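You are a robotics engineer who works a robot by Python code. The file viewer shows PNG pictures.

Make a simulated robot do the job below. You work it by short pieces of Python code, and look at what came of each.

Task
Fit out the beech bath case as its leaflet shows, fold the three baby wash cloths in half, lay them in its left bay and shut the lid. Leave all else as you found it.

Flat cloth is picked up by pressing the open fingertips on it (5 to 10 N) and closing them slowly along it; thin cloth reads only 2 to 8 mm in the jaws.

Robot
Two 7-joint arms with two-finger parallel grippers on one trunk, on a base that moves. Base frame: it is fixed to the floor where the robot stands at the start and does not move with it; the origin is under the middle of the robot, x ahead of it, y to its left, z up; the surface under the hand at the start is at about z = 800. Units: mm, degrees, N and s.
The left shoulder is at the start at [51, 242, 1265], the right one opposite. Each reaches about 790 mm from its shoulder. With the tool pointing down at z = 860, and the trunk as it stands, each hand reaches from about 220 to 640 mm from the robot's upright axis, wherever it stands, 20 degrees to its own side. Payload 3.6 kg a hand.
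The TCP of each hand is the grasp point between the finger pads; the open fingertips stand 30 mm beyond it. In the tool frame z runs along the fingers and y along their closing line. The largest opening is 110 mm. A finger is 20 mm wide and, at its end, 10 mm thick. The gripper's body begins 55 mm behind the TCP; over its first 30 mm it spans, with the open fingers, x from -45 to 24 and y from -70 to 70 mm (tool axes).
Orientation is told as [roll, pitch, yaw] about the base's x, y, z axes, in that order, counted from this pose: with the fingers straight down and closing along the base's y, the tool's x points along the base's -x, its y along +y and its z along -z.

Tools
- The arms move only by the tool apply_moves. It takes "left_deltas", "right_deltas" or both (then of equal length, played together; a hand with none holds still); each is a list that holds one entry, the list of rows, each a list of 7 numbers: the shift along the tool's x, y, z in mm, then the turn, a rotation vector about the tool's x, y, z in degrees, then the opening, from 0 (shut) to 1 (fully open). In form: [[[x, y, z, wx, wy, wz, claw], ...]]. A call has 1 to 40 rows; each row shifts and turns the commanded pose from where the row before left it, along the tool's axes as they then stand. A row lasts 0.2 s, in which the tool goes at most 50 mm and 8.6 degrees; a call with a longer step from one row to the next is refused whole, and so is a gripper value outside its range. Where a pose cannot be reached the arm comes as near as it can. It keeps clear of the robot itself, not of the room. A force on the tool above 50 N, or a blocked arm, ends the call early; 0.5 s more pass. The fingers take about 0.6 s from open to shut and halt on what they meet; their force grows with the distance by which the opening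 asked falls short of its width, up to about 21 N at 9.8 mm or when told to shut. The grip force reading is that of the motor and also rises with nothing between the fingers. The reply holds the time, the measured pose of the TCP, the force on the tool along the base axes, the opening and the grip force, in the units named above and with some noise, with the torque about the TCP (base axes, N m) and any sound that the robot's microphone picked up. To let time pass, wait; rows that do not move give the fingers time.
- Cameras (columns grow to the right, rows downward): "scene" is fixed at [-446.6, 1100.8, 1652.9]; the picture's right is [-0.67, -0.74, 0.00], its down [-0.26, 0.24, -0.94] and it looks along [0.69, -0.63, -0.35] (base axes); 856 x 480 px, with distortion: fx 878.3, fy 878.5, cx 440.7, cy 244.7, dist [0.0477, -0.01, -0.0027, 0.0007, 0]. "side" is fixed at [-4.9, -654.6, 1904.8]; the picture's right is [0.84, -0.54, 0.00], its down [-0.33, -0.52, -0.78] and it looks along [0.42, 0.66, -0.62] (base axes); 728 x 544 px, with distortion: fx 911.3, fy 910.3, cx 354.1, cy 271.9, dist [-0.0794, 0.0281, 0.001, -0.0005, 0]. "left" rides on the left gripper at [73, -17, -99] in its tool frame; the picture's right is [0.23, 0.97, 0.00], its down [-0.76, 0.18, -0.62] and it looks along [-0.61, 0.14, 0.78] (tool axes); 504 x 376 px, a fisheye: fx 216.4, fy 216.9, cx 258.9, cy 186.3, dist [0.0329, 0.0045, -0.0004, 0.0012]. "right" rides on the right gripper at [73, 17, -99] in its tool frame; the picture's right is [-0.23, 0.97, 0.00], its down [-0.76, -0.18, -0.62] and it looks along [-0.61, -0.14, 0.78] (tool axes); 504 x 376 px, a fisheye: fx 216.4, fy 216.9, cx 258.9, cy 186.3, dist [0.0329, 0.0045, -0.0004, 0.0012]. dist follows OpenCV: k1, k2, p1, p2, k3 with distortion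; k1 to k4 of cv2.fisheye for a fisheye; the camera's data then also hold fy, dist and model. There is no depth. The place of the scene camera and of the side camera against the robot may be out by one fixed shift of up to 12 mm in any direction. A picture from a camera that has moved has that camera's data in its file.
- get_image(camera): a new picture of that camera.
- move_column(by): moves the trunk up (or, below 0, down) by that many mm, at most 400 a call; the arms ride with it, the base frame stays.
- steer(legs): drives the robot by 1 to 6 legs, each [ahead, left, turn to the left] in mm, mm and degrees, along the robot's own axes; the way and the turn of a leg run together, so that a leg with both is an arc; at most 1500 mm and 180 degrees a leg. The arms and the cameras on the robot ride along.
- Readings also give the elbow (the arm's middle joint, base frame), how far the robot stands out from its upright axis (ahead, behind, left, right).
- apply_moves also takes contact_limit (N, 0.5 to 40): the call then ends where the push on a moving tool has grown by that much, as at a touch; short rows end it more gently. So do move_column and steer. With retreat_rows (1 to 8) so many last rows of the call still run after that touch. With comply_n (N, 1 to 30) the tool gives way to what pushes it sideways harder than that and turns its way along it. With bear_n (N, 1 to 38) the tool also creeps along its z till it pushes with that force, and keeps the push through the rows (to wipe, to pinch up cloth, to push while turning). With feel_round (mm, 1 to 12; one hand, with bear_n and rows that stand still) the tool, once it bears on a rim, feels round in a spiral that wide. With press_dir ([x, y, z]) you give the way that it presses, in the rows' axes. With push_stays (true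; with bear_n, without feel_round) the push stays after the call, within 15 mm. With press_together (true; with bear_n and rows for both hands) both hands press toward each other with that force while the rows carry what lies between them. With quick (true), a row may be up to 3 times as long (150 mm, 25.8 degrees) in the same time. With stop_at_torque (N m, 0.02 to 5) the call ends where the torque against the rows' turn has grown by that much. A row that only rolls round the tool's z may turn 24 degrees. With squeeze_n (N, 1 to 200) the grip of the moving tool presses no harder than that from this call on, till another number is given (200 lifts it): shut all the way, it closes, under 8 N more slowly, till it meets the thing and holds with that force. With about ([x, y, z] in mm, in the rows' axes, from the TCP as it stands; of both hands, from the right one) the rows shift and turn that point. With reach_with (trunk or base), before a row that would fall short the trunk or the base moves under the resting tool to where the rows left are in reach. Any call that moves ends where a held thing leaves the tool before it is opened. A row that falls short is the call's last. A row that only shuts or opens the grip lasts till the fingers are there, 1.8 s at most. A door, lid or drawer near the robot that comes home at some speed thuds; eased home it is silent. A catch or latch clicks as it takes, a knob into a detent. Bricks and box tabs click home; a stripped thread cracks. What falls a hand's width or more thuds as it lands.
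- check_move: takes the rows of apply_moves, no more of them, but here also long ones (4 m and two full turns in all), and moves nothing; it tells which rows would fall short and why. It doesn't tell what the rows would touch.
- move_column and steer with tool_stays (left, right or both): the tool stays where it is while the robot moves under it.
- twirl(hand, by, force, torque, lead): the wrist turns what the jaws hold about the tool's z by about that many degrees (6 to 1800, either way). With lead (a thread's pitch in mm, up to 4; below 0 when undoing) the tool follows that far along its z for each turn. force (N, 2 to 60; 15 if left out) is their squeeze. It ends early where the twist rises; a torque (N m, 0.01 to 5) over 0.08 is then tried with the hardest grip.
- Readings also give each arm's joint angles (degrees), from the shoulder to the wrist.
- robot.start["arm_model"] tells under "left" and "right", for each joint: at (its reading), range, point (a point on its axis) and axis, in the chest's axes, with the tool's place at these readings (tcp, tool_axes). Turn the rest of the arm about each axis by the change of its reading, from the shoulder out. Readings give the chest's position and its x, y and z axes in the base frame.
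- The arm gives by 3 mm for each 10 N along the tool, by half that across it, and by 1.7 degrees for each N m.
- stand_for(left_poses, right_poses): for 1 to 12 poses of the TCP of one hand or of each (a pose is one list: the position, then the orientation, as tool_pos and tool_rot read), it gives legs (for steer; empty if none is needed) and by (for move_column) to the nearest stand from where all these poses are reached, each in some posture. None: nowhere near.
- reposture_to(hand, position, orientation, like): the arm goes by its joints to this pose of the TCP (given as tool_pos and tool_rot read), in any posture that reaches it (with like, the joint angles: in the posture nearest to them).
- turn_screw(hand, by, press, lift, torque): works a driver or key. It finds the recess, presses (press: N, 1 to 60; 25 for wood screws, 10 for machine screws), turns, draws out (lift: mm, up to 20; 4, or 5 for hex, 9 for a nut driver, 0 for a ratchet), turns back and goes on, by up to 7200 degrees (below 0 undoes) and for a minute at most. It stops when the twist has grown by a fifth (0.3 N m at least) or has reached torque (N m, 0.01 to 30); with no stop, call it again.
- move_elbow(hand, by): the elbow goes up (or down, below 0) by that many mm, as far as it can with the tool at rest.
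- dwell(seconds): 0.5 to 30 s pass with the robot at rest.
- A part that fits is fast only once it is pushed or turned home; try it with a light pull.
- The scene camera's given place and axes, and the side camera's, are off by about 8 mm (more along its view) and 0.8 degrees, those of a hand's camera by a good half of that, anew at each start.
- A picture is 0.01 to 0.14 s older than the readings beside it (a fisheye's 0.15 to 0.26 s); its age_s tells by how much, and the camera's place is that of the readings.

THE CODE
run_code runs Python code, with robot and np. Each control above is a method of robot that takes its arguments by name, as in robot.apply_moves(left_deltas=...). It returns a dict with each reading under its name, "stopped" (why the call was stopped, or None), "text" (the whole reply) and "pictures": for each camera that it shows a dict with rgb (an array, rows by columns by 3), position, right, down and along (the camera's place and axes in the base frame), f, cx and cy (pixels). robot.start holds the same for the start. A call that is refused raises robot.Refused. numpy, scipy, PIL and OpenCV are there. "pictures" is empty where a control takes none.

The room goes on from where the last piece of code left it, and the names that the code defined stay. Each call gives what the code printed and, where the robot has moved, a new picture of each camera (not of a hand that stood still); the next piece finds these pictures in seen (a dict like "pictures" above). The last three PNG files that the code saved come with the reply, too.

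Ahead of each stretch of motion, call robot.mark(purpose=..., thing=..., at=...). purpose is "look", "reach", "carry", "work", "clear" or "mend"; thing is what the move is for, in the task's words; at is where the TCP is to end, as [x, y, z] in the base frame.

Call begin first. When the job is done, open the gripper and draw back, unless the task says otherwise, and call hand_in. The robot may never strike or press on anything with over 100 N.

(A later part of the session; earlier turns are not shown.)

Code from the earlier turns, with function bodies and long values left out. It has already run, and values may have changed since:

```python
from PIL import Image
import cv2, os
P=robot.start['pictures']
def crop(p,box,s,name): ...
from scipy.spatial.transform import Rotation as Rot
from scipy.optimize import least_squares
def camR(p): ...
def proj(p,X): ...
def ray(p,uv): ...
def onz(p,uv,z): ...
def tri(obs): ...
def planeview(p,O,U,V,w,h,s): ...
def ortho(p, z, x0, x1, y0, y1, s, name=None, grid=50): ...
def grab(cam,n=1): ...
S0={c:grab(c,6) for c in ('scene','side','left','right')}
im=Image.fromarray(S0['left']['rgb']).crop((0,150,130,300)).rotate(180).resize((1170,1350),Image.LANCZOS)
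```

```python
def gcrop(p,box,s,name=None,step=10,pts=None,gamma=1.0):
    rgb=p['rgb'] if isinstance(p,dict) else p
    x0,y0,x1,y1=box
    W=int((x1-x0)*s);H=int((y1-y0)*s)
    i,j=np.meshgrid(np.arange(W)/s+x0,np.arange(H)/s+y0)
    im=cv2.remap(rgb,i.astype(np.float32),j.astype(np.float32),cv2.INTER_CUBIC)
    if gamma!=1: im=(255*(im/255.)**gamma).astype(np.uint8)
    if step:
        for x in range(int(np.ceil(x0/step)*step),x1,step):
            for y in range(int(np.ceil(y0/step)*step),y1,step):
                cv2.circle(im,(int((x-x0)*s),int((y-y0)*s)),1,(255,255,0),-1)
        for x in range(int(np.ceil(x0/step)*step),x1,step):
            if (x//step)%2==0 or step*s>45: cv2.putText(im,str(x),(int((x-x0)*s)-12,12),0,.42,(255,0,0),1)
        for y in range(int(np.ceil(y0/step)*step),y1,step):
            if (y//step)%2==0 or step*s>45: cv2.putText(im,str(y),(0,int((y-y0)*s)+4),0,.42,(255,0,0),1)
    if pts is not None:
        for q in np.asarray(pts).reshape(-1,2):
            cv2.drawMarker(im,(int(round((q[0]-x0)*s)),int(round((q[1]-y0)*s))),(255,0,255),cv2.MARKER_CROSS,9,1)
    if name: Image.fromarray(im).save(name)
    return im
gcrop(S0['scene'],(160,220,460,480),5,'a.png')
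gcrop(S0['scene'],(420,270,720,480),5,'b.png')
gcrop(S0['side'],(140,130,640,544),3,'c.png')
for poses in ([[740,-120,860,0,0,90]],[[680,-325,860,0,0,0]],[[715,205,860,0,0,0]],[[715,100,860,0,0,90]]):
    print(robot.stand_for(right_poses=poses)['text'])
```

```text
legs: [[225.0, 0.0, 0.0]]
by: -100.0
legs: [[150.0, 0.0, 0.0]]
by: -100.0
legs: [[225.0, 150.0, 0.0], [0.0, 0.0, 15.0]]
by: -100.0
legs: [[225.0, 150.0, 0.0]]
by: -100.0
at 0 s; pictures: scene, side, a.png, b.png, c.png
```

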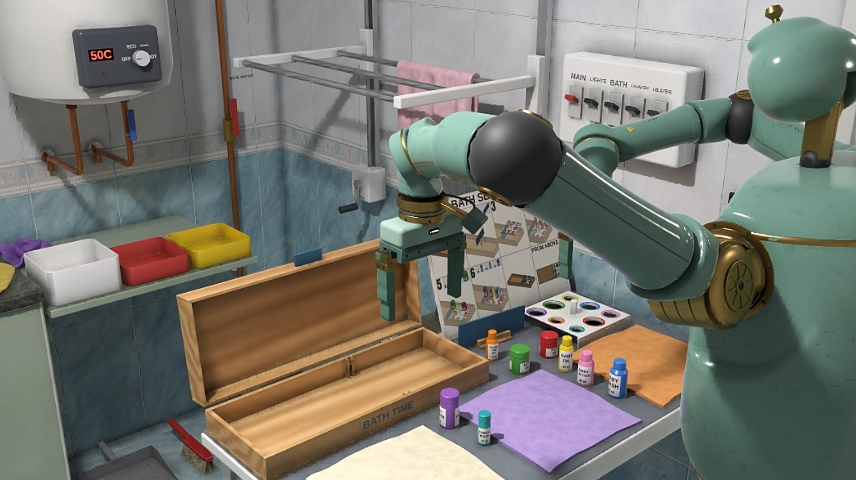

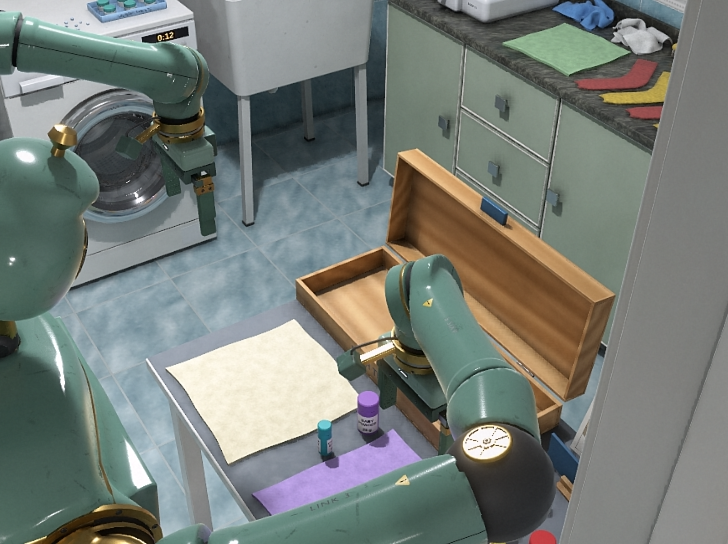

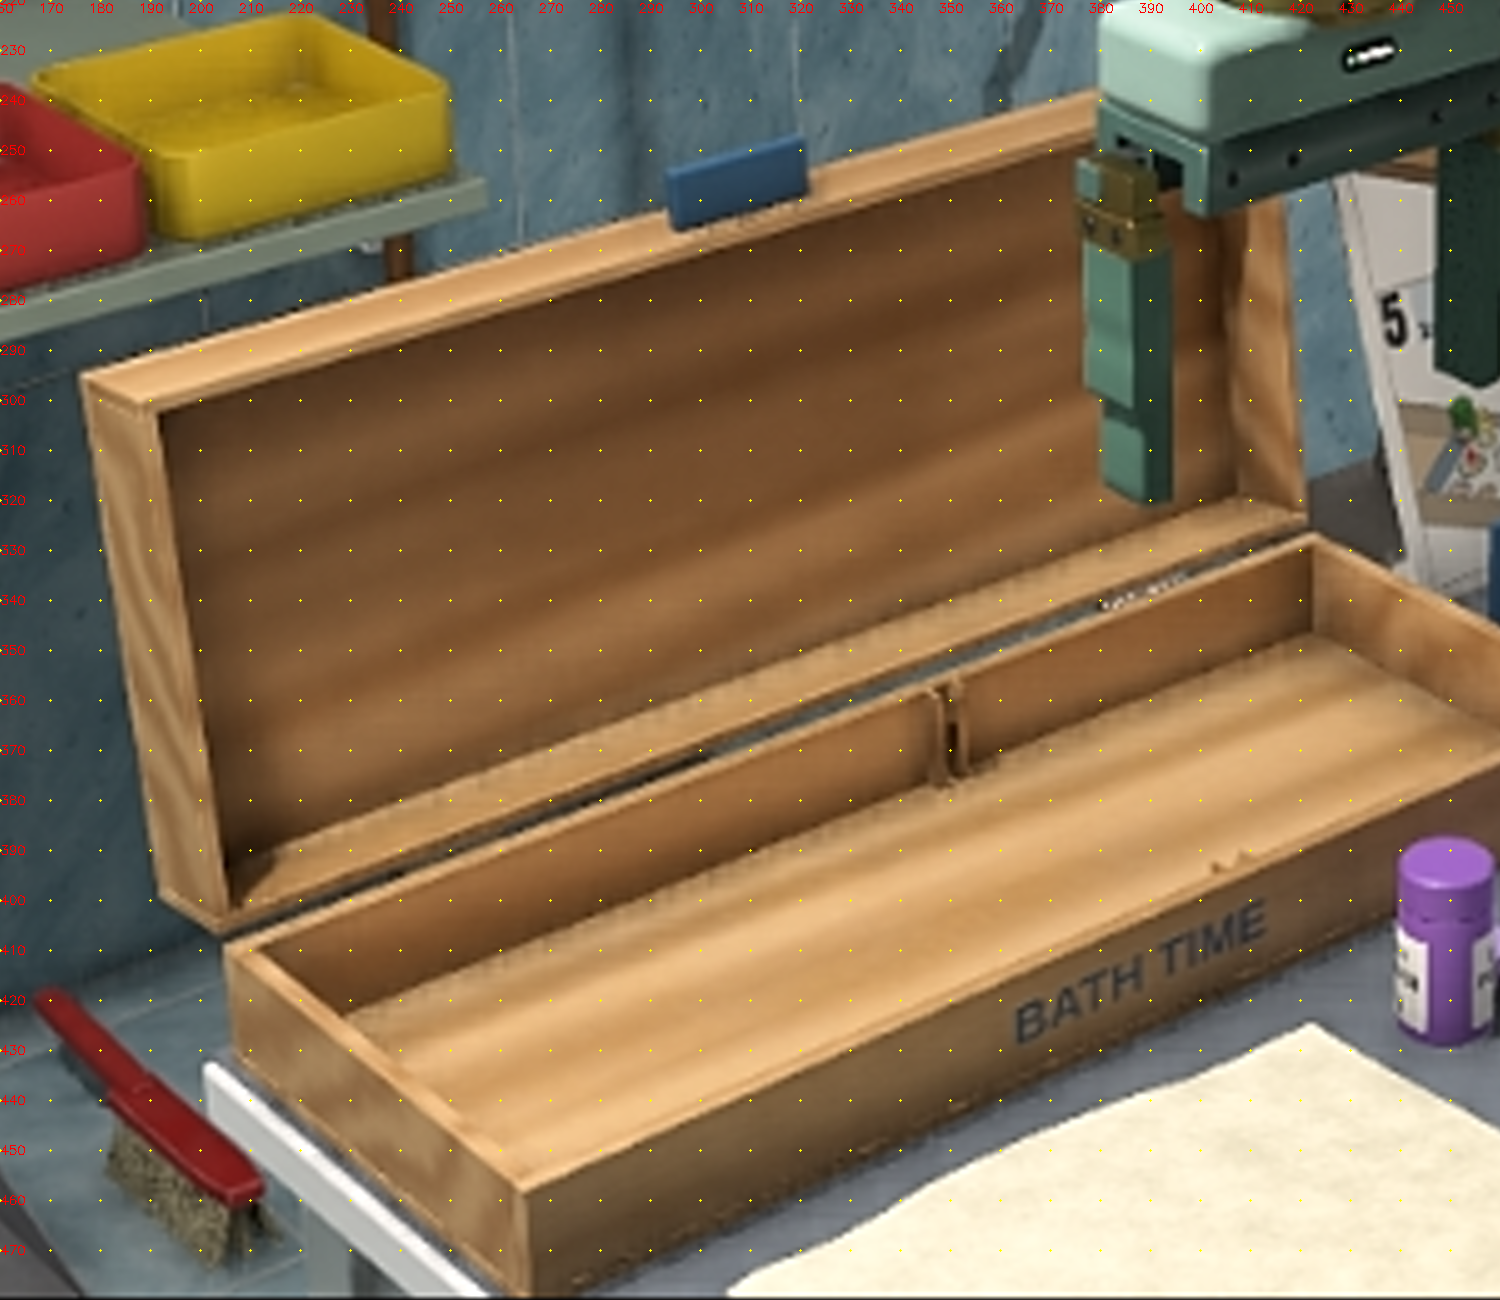

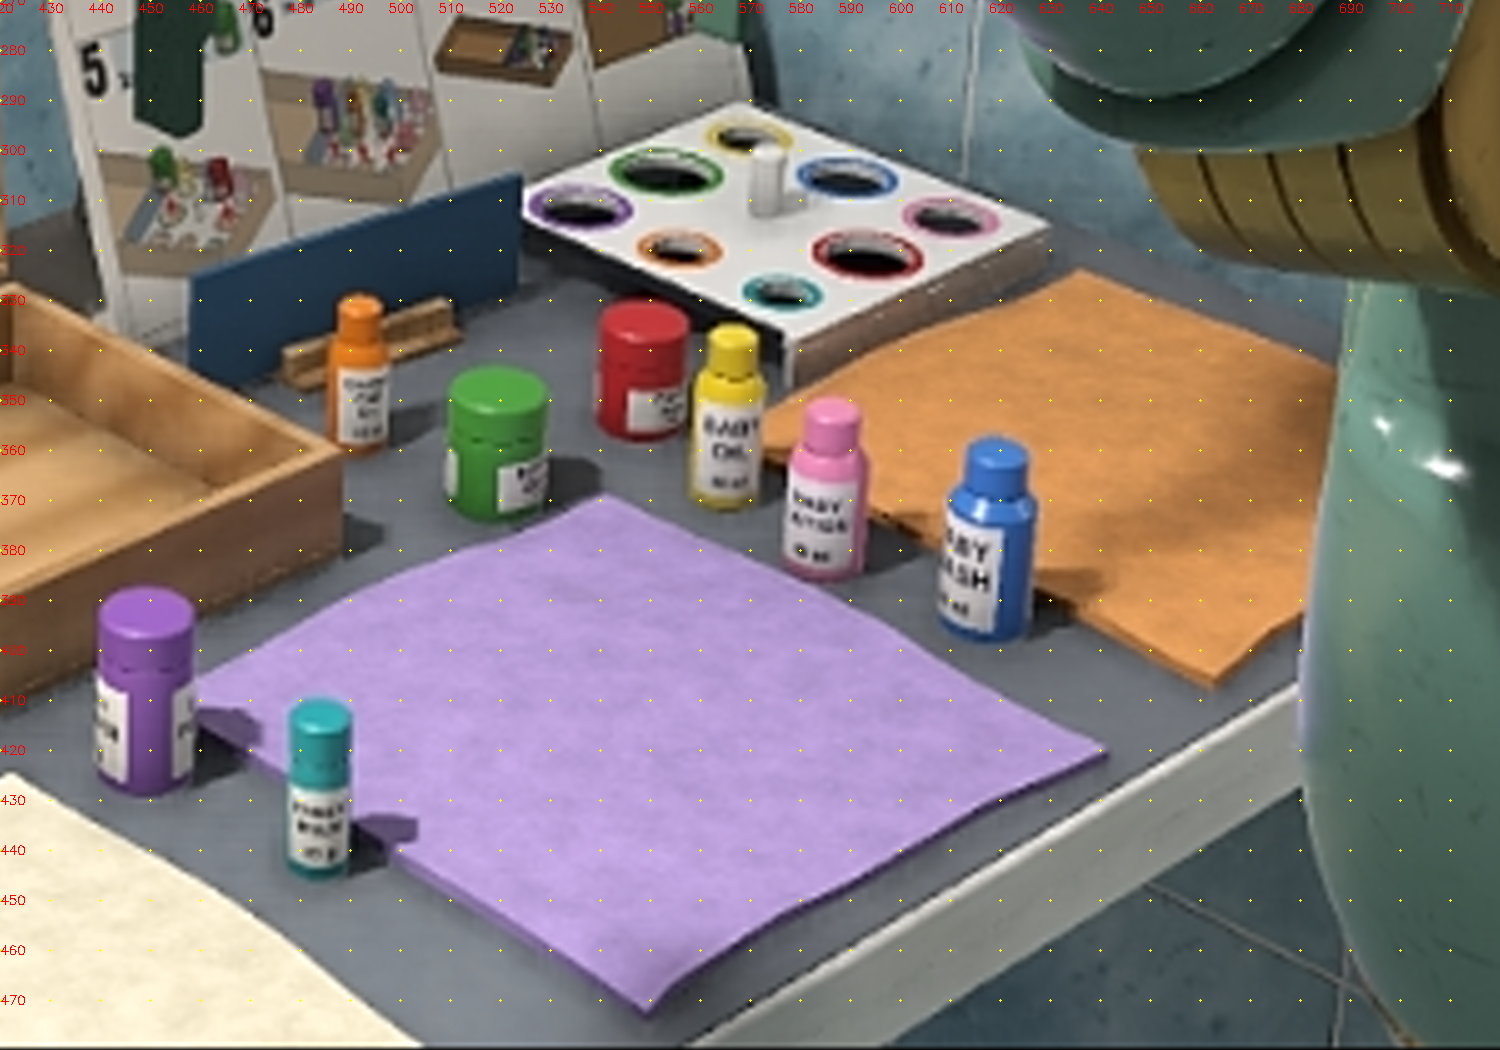

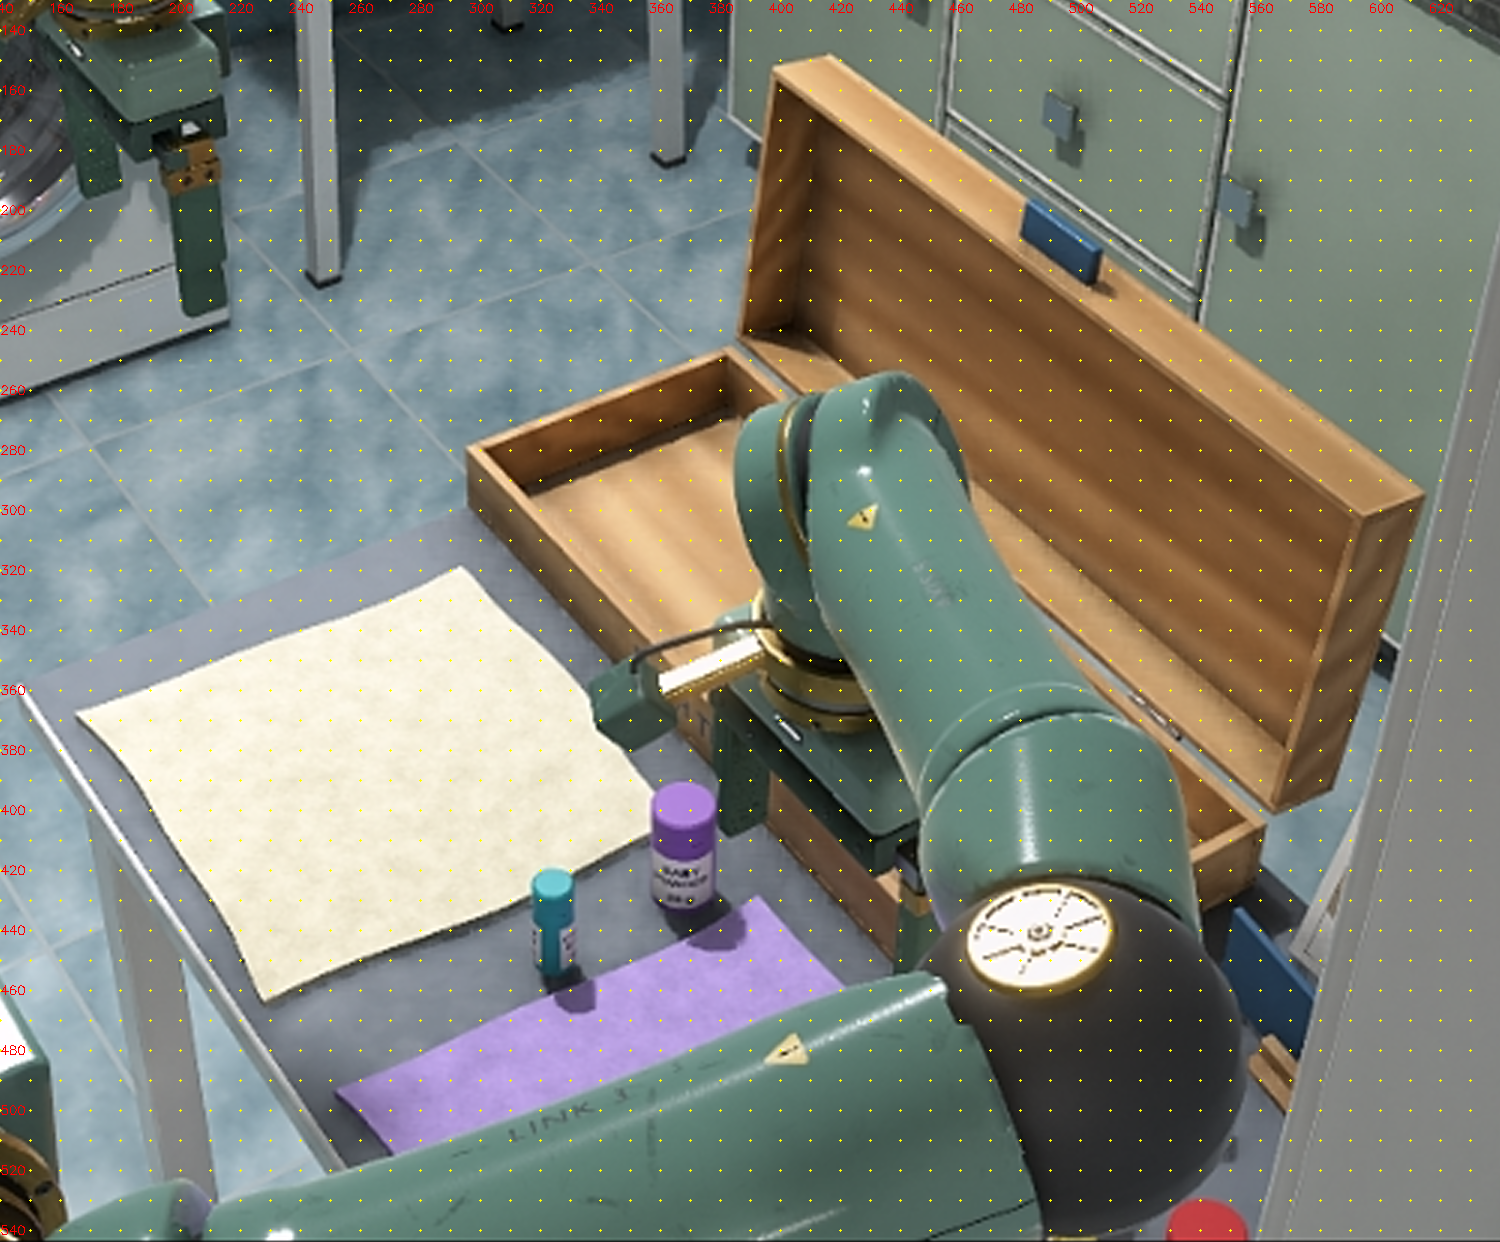

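```python
gcrop(S0['right'],(70,0,300,240),6,'a.png')
gcrop(S0['right'],(270,0,504,290),5,'b.png')
gcrop(S0['left'],(0,20,330,240),4.6,'c.png')
```

```text
at 0 s; pictures: a.png, b.png, c.png
```

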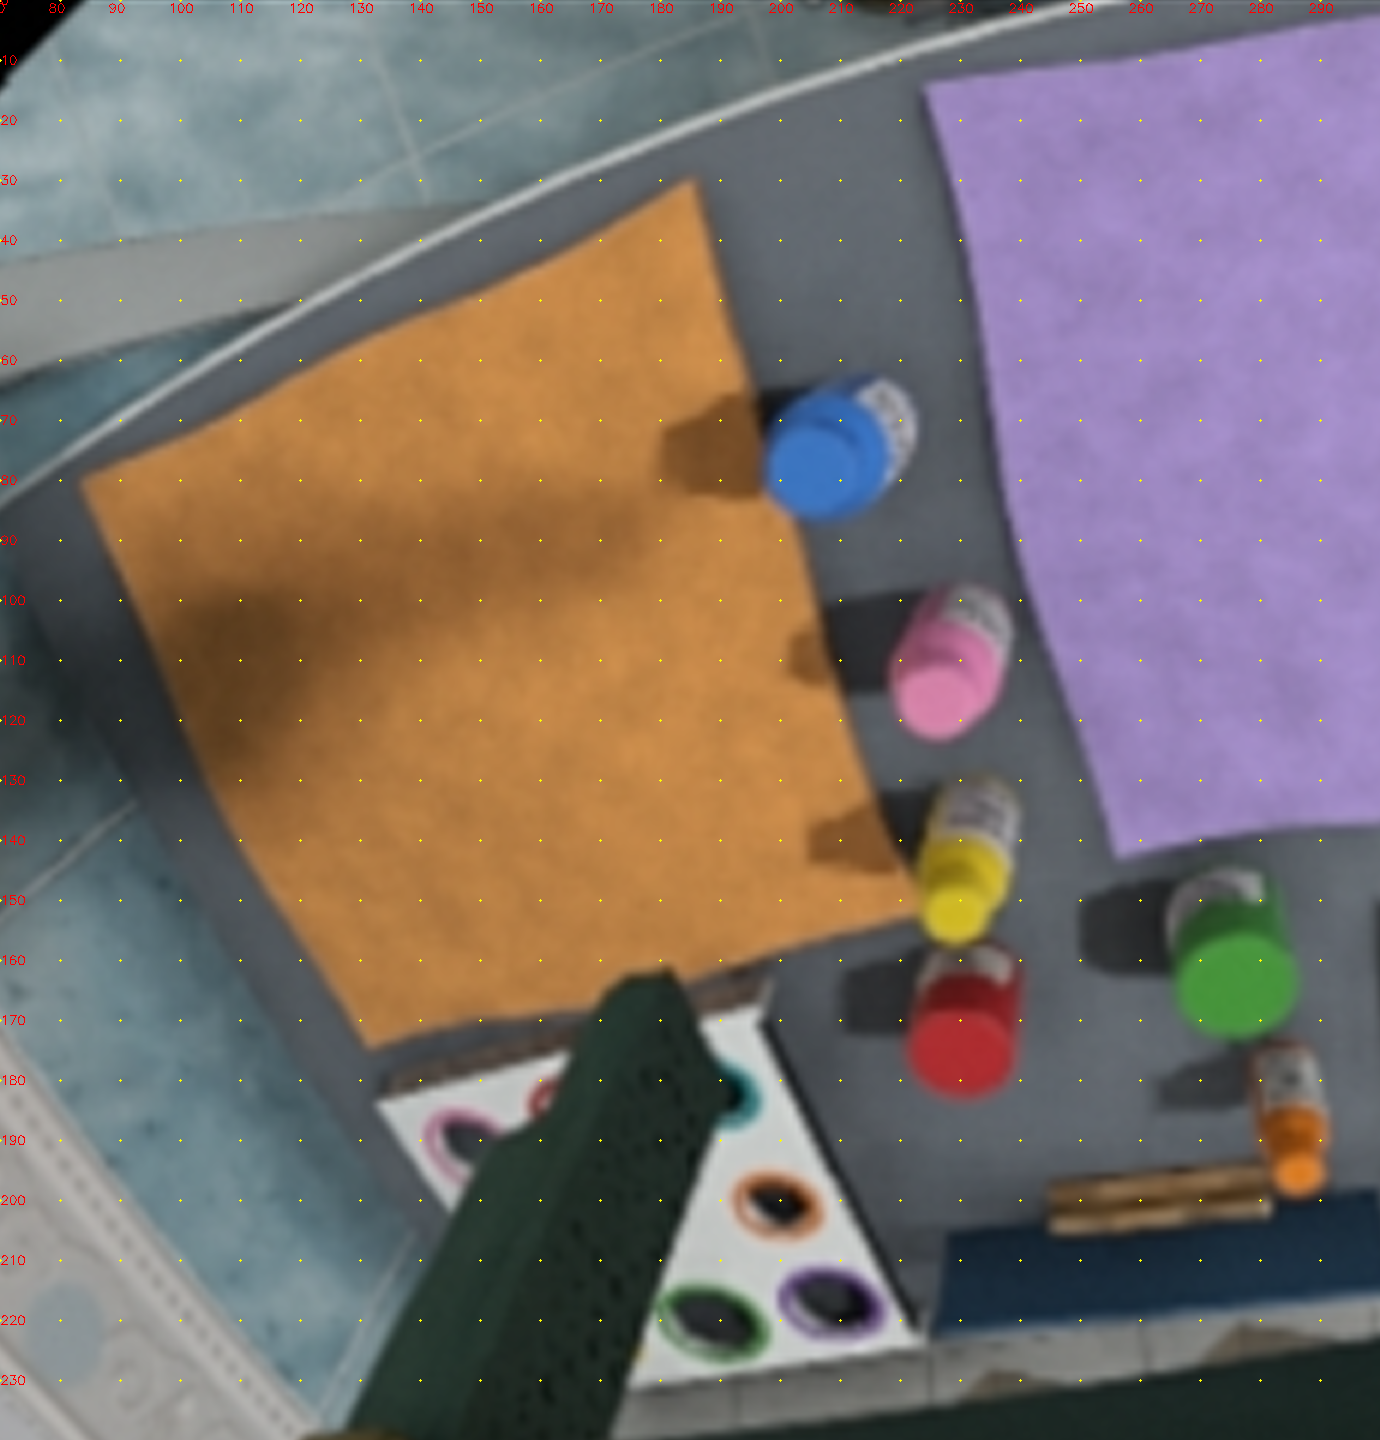

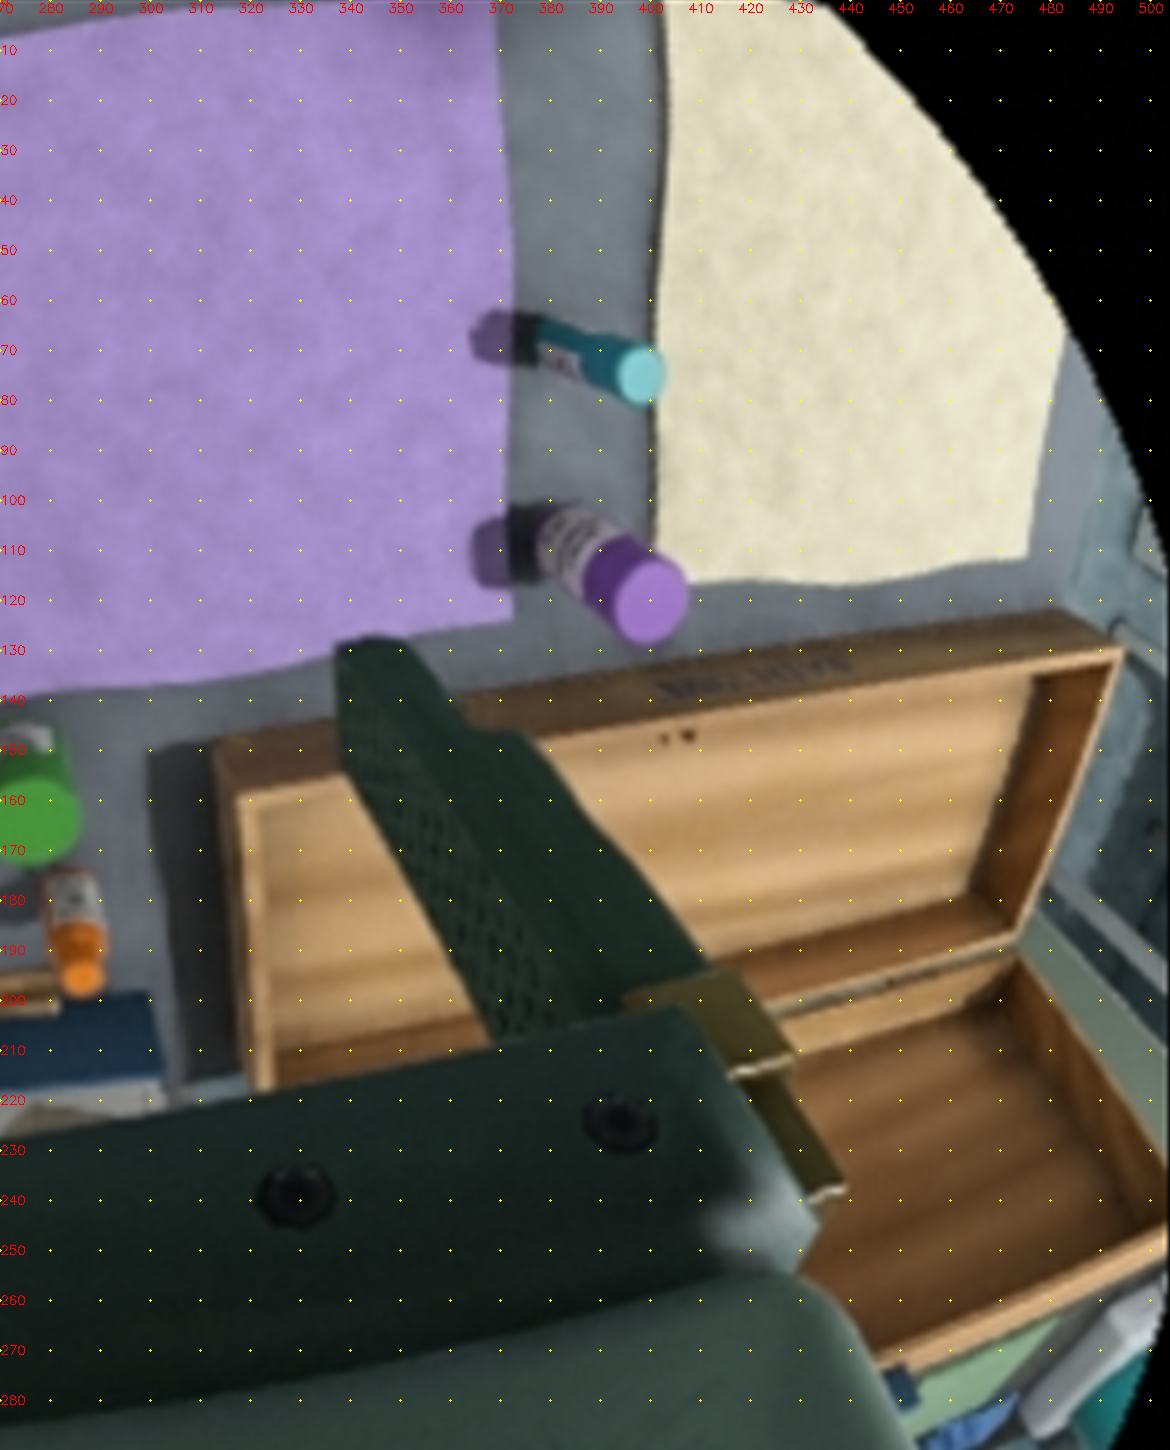

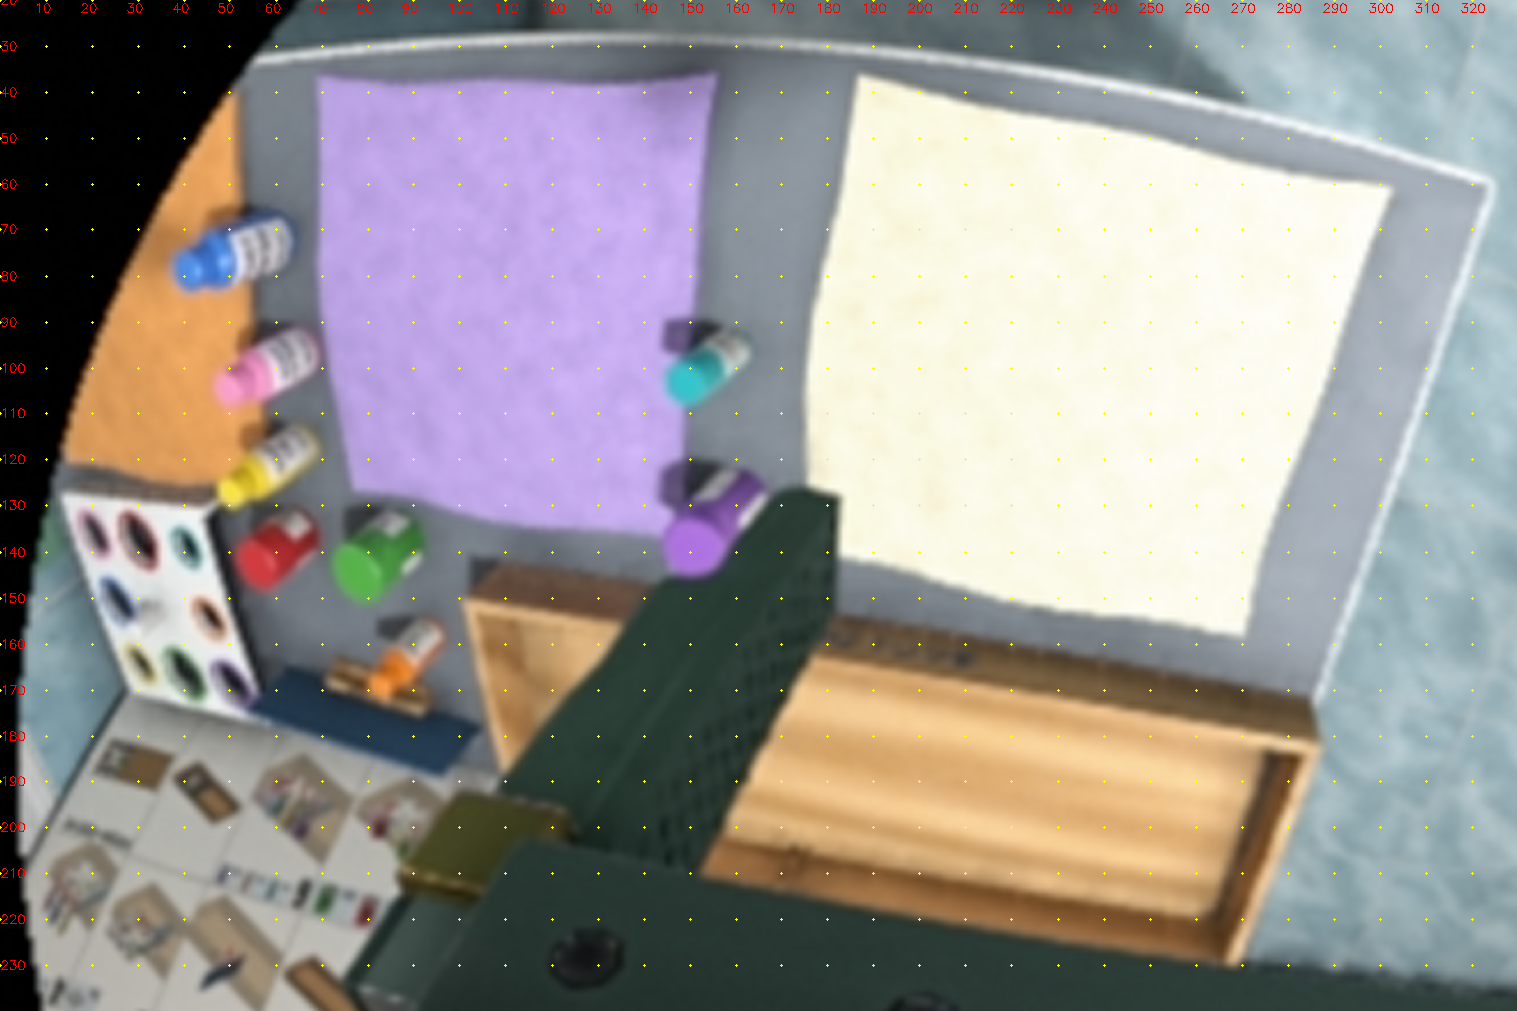

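```python
def cv_(d,o,s): return {k:np.array([o[0]+v[0]/s,o[1]+v[1]/s]) for k,v in d.items()}
O={}
O['scene']={**cv_(dict(cBL=(224,944),cFL=(525,1192),cBR=(1316,532),lTLb=(80,374),lTLr=(148,411),lBLr=(221,935),lBRr=(1308,522),tTL=(668,167),tTR=(803,137),tBL=(673,230),tBR=(809,192),crFR=(1311,1024),slotF=(1231,864)),(160,220),5),
 **cv_(dict(cFR=(343,452),puFR=(606,493),puNR=(1109,749),puNL=(648,1010),orFR=(1080,269),orNL=(1213,680),purple=(147,609),teal=(322,713),orange=(360,305),green=(497,387),red=(645,318),yellow=(734,335),pink=(833,410),blue=(998,450),rNL=(788,338),rNR=(1052,224),hpurple=(581,207),hgreen=(666,172),hyellow=(749,137),horange=(679,249),hblue=(847,177),hteal=(782,293),hred=(867,254),hpink=(950,217),dTL=(190,275),dTR=(522,174),dBR=(519,283)),(420,270),5)}
O['side']=cv_(dict(cFL=(466,447),cBL=(729,346),cBR=(1265,825),lTLr=(774,68),lTLb=(830,55),lBRr=(1277,812),lBLr=(737,335),tTL=(1029,200),tTR=(1100,251),tBL=(1021,234),tBR=(1095,284),crFL=(461,566),crNL=(76,713),crNR=(264,1000),puFL=(759,896),puNL=(336,1090),purple=(684,803),teal=(553,883),red=(1208,1226),dTL=(1238,908),tabNL=(18,685)),(140,130),3)
O['right']={**cv_(dict(orNL=(694,178),orFR=(369,1049),puNR=(924,85),puFR=(1118,859),blue=(810,467),pink=(937,706),yellow=(955,914),red=(961,1054),green=(1237,986),orange=(1298,1174),rNR=(376,1103),rNL=(759,1008),horange=(778,1205),hpurple=(832,1304),hgreen=(712,1323),dTR=(931,1338),dBR=(946,1234)),(70,0),6),
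 **cv_(dict(teal=(642,375),purple=(651,601),puFL=(513,619),crFL=(1027,556),cFR=(236,794),cFL=(1124,648),cBL=(1018,940),slotF=(678,739),dTL=(167,1079),dBL=(151,992)),(270,0),5)}
O['left']=cv_(dict(puNR=(318,74),puNL=(716,73),puFR=(354,490),crNR=(858,73),crNL=(1393,188),crFL=(1247,636),tabNL=(1493,182),blue=(188,271),pink=(230,387),yellow=(232,492),red=(258,566),green=(358,573),orange=(382,685),teal=(686,384),purple=(692,548),cFR=(463,600),cFL=(1321,746),cBL=(1238,966),hpink=(94,533),hred=(138,540),hteal=(186,546),hblue=(118,599),horange=(210,618),hyellow=(141,664),hgreen=(185,673),hpurple=(233,683),dTL=(444,777),dBL=(481,730)),(0,20),4.6)
def corr(p,c):
    # c: shift in camera axes (mm), rotvec in camera axes (deg)
    q=dict(p);R=camR(p)
    u,_,vt=np.linalg.svd(R);R=u@vt
    q['position']=p['position']+np.asarray(c[:3])@R
    R2=(R.T@Rot.from_rotvec(np.radians(c[3:6])).as_matrix()).T
    q['right'],q['down'],q['along']=R2
    return q
cams=['scene','side','right','left']
names=sorted({k for c in cams for k in O[c] if sum(k in O[d] for d in cams)>=2})
X0=np.array([tri([(S0[c],O[c][k]) for c in cams if k in O[c]])[0] for k in names])
sig={'scene':[9,9,11,.6,.6,.6],'side':[9,9,11,.6,.6,.6],'right':[3.5,3.5,3.5,.45,.45,.45],'left':[3.5,3.5,3.5,.45,.45,.45]}
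def res(v):
    C=v[:24].reshape(4,6);X=v[24:].reshape(-1,3);r=[]
    for i,c in enumerate(cams):
        q=corr(S0[c],C[i]);ks=[k for k in names if k in O[c]]
        r.append(((proj(q,X[[names.index(k) for k in ks]])-np.array([O[c][k] for k in ks]))/.4).ravel())
        r.append(C[i]/sig[c])
    g=lambda k:X[names.index(k)]
    for grp,sg in ((['cBL','cFL','cBR','cFR'],.4),([k for k in names if k[0]=='h']+['rNL','rNR'],.4),(['puFR','puNR','puNL','orFR','orNL','crFL','crNL','crNR','puFL'],1.)):
        z=np.array([g(k)[2] for k in grp]);r.append((z-z.mean())/sg)
    return np.concatenate(r)
sol=least_squares(res,np.r_[np.zeros(24),X0.ravel()],loss='soft_l1')
CC=dict(zip(cams,sol.x[:24].reshape(4,6)));X=dict(zip(names,sol.x[24:].reshape(-1,3)))
for c in cams: print(c,np.round(CC[c],2).tolist())
for k in names: print(k,X[k],[round(float(np.linalg.norm(proj(corr(S0[c],CC[c]),X[k])-O[c][k])),1) for c in cams if k in O[c]])
```

```text
scene [0.6, -4.28, -13.21, 0.28, -0.17, -0.72]
side [2.72, 0.78, 2.89, 0.19, 0.25, -0.0]
right [0.92, 0.73, -4.15, -0.36, 0.34, 0.49]
left [-1.7, -1.61, 4.85, 0.02, 0.49, 0.55]
blue [ 422.8 -143.7  875.8] [0.1, 0.1, 0.3]
cBL [814.7 513.6 848.1] [0.8, 0.4, 0.1, 1.4]
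cBR [816.4   8.3 848.2] [0.6, 0.2]
cFL [618.4 512.2 848.1] [0.2, 0.2, 0.1, 0.3]
cFR [620.5   8.  848.1] [0.2, 0.2, 0.7]
crFL [583.7 461.7 805.2] [0.4, 0.2, 0.3]
crNL [333.2 467.3 805.5] [0.1, 0.1]
crNR [329.6 218.9 806.3] [0.2, 0.2]
dBL [751.8 -34.5 808.8] [0.4, 1.0]
dBR [ 732.4 -214.4  809.8] [0.1, 0.1]
dTL [755.5 -35.2 861.2] [0.2, 0.4, 0.5, 0.1]
dTR [ 737.5 -217.4  861.1] [0.4, 0.5]
green [613.2 -72.3 851.7] [0.4, 0.2, 0.2]
hblue [ 689.7 -387.8  824.9] [0.2, 0.2]
hgreen [ 748.1 -329.1  824.9] [0.1, 0.1, 0.1]
horange [ 689.1 -270.4  824.9] [0.1, 0.1, 0.2]
hpink [ 631.9 -389.5  824.9] [0.1, 0.1]
hpurple [ 747.4 -270.1  824.9] [0.1, 0.1, 0.0]
hred [ 631.8 -330.7  824.9] [0.1, 0.2]
hteal [ 630.7 -271.5  824.9] [0.1, 0.3]
hyellow [ 749.6 -389.   824.9] [0.0, 0.0]
lBLr [819.8 512.5 851.6] [0.5, 1.3]
lBRr [823.4   8.3 852.8] [0.6, 0.4]
lTLb [ 884.7  513.5 1043.3] [0.2, 0.2]
lTLr [ 840.6  511.1 1045. ] [0.6, 1.8]
orFR [ 585.  -425.   805.5] [0.1, 0.1]
orNL [ 336.1 -169.1  805.6] [0.0, 0.0]
orange [685.2 -64.9 863.9] [0.2, 0.1, 0.2]
pink [ 494.2 -133.5  868. ] [0.3, 0.5, 0.8]
puFL [585.3 143.  805.5] [0.2, 0.3]
puFR [ 582.5 -105.1  805.7] [0.3, 0.2, 0.2]
puNL [334.5 148.8 805.7] [0.1, 0.1, 0.2]
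puNR [331.7 -99.2 805.9] [0.2, 0.0, 0.3]
purple [555.3 171.4 867.5] [0.3, 0.2, 0.3, 0.3]
rNL [ 599.9 -239.4  824.8] [0.4, 0.3]
rNR [ 599.1 -420.   824.8] [0.4, 0.3]
red [ 619.8 -167.   850.2] [0.2, 0.3, 0.3, 0.3]
slotF [632.2 208.3 845.7] [0.1, 0.1]
tBL [ 855.9  291.7 1048.1] [0.3, 0.2]
tBR [ 857.5  230.4 1048.8] [0.5, 0.4]
tTL [ 858.3  290.7 1071.3] [0.7, 0.7]
tTR [ 858.7  231.  1070.3] [0.1, 0.1]
tabNL [316.  514.2 798.4] [0.1, 0.1]
teal [472.3 166.1 860.9] [0.1, 0.2, 0.1, 0.2]
yellow [ 555.6 -146.4  873. ] [0.2, 0.1, 0.3]
at 0 s; pictures: none, as the robot has not moved
```

```python
SC={c:corr(S0[c],CC[c]) for c in cams}
gcrop(S0['side'],(0,130,300,544),3,'a.png',step=20,gamma=.8)
gcrop(S0['scene'],(520,0,856,480),3,'b.png',step=20,gamma=.8)
gcrop(S0['left'],(40,0,340,80),5,'c.png',step=20,gamma=.7)
for uv in [(690,320),(681,400),(685,450),(700,478),(725,200)]:
    r=ray(SC['scene'],uv);o=SC['scene']['position']
    print('scene',uv,[ (o+r*(y-o[1])/r[1]).round() for y in (200,100,0)])
for uv in [(75,330),(110,420),(130,455),(155,485),(160,530)]:
    r=ray(SC['side'],uv);o=SC['side']['position']
    print('side',uv,[ (o+r*(y-o[1])/r[1]).round() for y in (-100,0,100,200,300)])
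```

```text
scene (690, 320) [array([  82.,  200., 1188.]), array([ 141.,  100., 1136.]), array([ 201.,    0., 1084.])]
scene (681, 400) [array([  81.,  200., 1074.]), array([ 141.,  100., 1009.]), array([200.,   0., 944.])]
scene (685, 450) [array([  67.,  200., 1005.]), array([125., 100., 933.]), array([182.,   0., 860.])]
scene (700, 478) [array([ 41., 200., 976.]), array([ 96., 100., 900.]), array([150.,   0., 825.])]
scene (725, 200) [array([  56.,  200., 1353.]), array([ 113.,  100., 1319.]), array([ 169.,    0., 1284.])]
side (75, 330) [array([  98., -100., 1434.]), array([ 116.,    0., 1350.]), array([ 135.,  100., 1266.]), array([ 153.,  200., 1181.]), array([ 171.,  300., 1097.])]
side (110, 420) [array([ 108., -100., 1327.]), array([ 128.,    0., 1223.]), array([ 148.,  100., 1119.]), array([ 168.,  200., 1016.]), array([188., 300., 912.])]
side (130, 455) [array([ 118., -100., 1276.]), array([ 140.,    0., 1163.]), array([ 161.,  100., 1050.]), array([183., 200., 937.]), array([204., 300., 824.])]
side (155, 485) [array([ 134., -100., 1223.]), array([ 159.,    0., 1100.]), array([183., 100., 978.]), array([208., 200., 855.]), array([232., 300., 733.])]
side (160, 530) [array([ 130., -100., 1157.]), array([ 153.,    0., 1022.]), array([177., 100., 888.]), array([201., 200., 753.]), array([225., 300., 619.])]
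at 0 s; pictures: a.png, b.png, c.png
```

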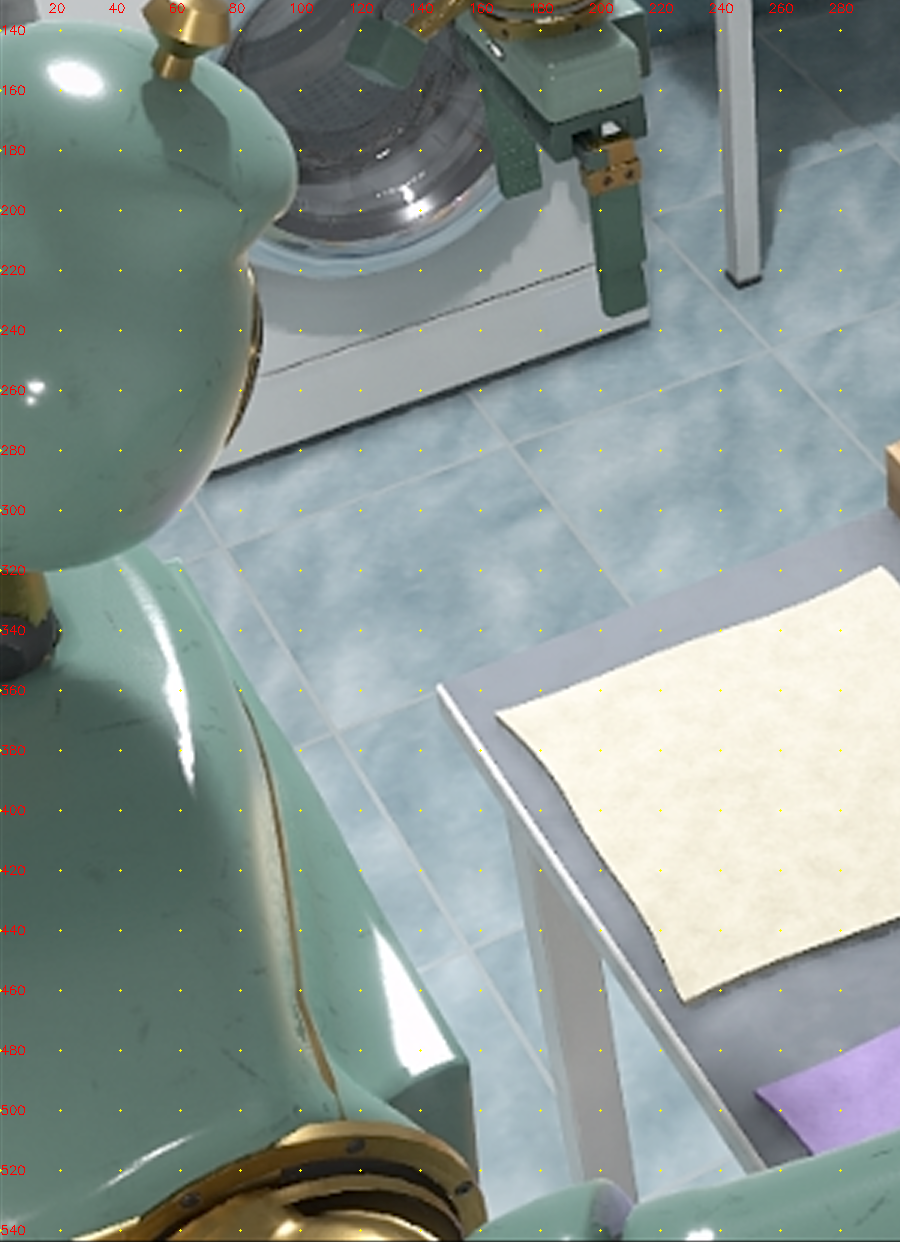

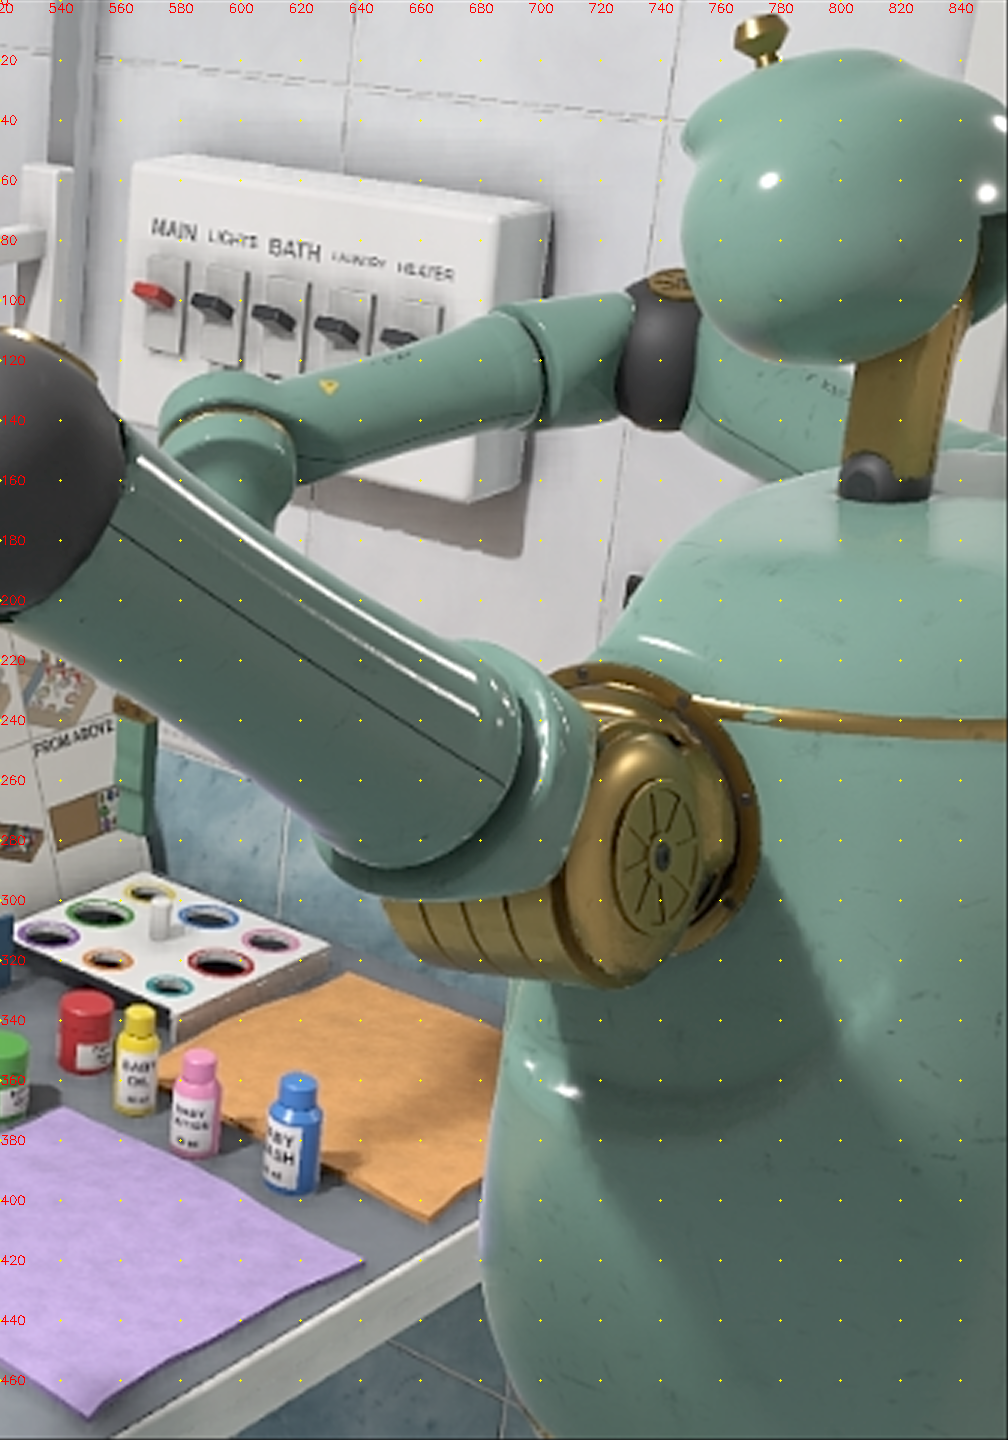

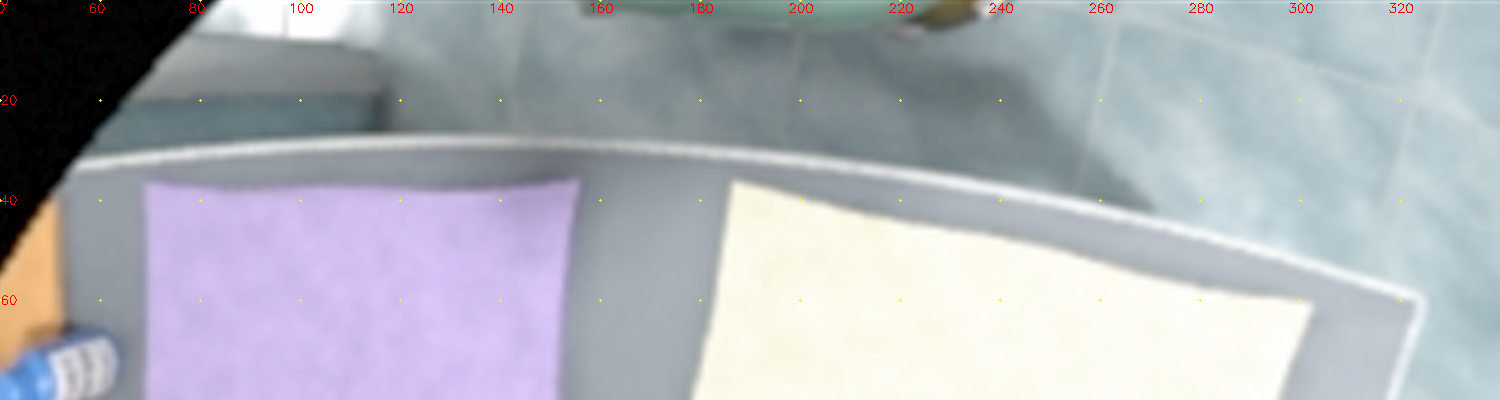

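```python
print('wall foot',onz(SC['left'],(116,20),0),onz(SC['left'],(116,26),0),onz(SC['left'],(118,12),0))
def ony(p,uv,y):
    r=ray(p,uv); return p['position']+r*(y-p['position'][1])/r[1]
def onx(p,uv,x):
    r=ray(p,uv); return p['position']+r*(x-p['position'][0])/r[0]
for y in (-440,-500,-560):
    print(y,'box',[ony(SC['scene'],uv,y).round() for uv in [(564,54),(688,70),(677,167),(703,68),(694,160)]])
    print(y,'rack',[ony(SC['scene'],uv,y).round() for uv in [(537,78),(368,50)]])
for x in (700,750,800): print('rack end',onx(SC['scene'],(396,102),x))
print('leaflet top-left',tri([(SC['left'],(130-490/9,300-210/9)),(SC['scene'],(420,208))]))
for uv in [(560,535),(600,330),(690,5)]:
    print('side wall edge',[ony(SC['side'],uv,y).round() for y in (-560,-520,-480)])
def Rtool(rpy):
    return Rot.from_euler('xyz',rpy,degrees=True).as_matrix()@np.diag([-1.,1,-1])
def rpy_of(R): return Rot.from_matrix(R@np.diag([-1.,1,-1])).as_euler('xyz',degrees=True)
print(Rtool([0,-25,0])[:,2])
print(robot.stand_for(right_poses=[[746,-126,870,0,-25,84],[718,208,870,0,-25,0],[690,-330,850,0,0,-45],[718,108,860,0,0,45]])['text'])
print(robot.stand_for(right_poses=[[746,-126,870,0,-25,-96],[718,208,870,0,-25,0]])['text'])
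print(robot.stand_for(right_poses=[[746,-126,870,0,-25,84],[718,208,870,0,-25,0]])['text'])
print(robot.stand_for(right_poses=[[690,-330,850,0,0,-45],[718,108,860,0,0,45]])['text'])
print(robot.check_move(right_deltas=[[[-200,0,230,0,0,0,1]]])['text'])
```

```text
wall foot [ 276.8 -493.8    0. ] [ 313.7 -491.1    0. ] [ 228.3 -483.6    0. ]
-440 box [array([ 855., -440., 1372.]), array([ 534., -440., 1377.]), array([ 534., -440., 1178.]), array([ 501., -440., 1385.]), array([ 496., -440., 1201.])]
-440 rack [array([ 932., -440., 1308.]), array([1581., -440., 1300.])]
-500 box [array([ 906., -500., 1361.]), array([ 572., -500., 1366.]), array([ 572., -500., 1159.]), array([ 538., -500., 1374.]), array([ 533., -500., 1183.])]
-500 rack [array([ 986., -500., 1295.]), array([1660., -500., 1286.])]
-560 box [array([ 957., -560., 1350.]), array([ 610., -560., 1355.]), array([ 610., -560., 1141.]), array([ 575., -560., 1363.]), array([ 570., -560., 1165.])]
-560 rack [array([1040., -560., 1281.]), array([1739., -560., 1272.])]
rack end [ 700.   172.4 1365.1]
rack end [ 750.   131.9 1352.3]
rack end [ 800.    91.4 1339.5]
leaflet top-left (array([ 809.3,   24.4, 1118.3]), [0.2, 0.2])
side wall edge [array([ 126., -560., 1695.]), array([ 180., -520., 1607.]), array([ 234., -480., 1519.])]
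side wall edge [array([ 122., -560., 1771.]), array([ 175., -520., 1716.]), array([ 227., -480., 1660.])]
side wall edge [array([ 127., -560., 1844.]), array([ 182., -520., 1819.]), array([ 237., -480., 1794.])]
[ 0.4  0.  -0.9]
legs: [[225.0, 150.0, 0.0]]
by: -100.0
legs: [[225.0, 150.0, 0.0]]
by: -100.0
legs: [[225.0, 150.0, 0.0]]
by: -100.0
legs: [[225.0, 150.0, 0.0]]
by: -100.0
right hand would fall short: row 1 (row 1: joint 7 at its end (1 is at the shoulder); short by 87.0 mm and 0.0 degrees; the last pose is in reach with the trunk moved by -250.0 mm; with reach_with the robot looks for a place from which the rows are in reach)
at 0 s; pictures: scene, side
```

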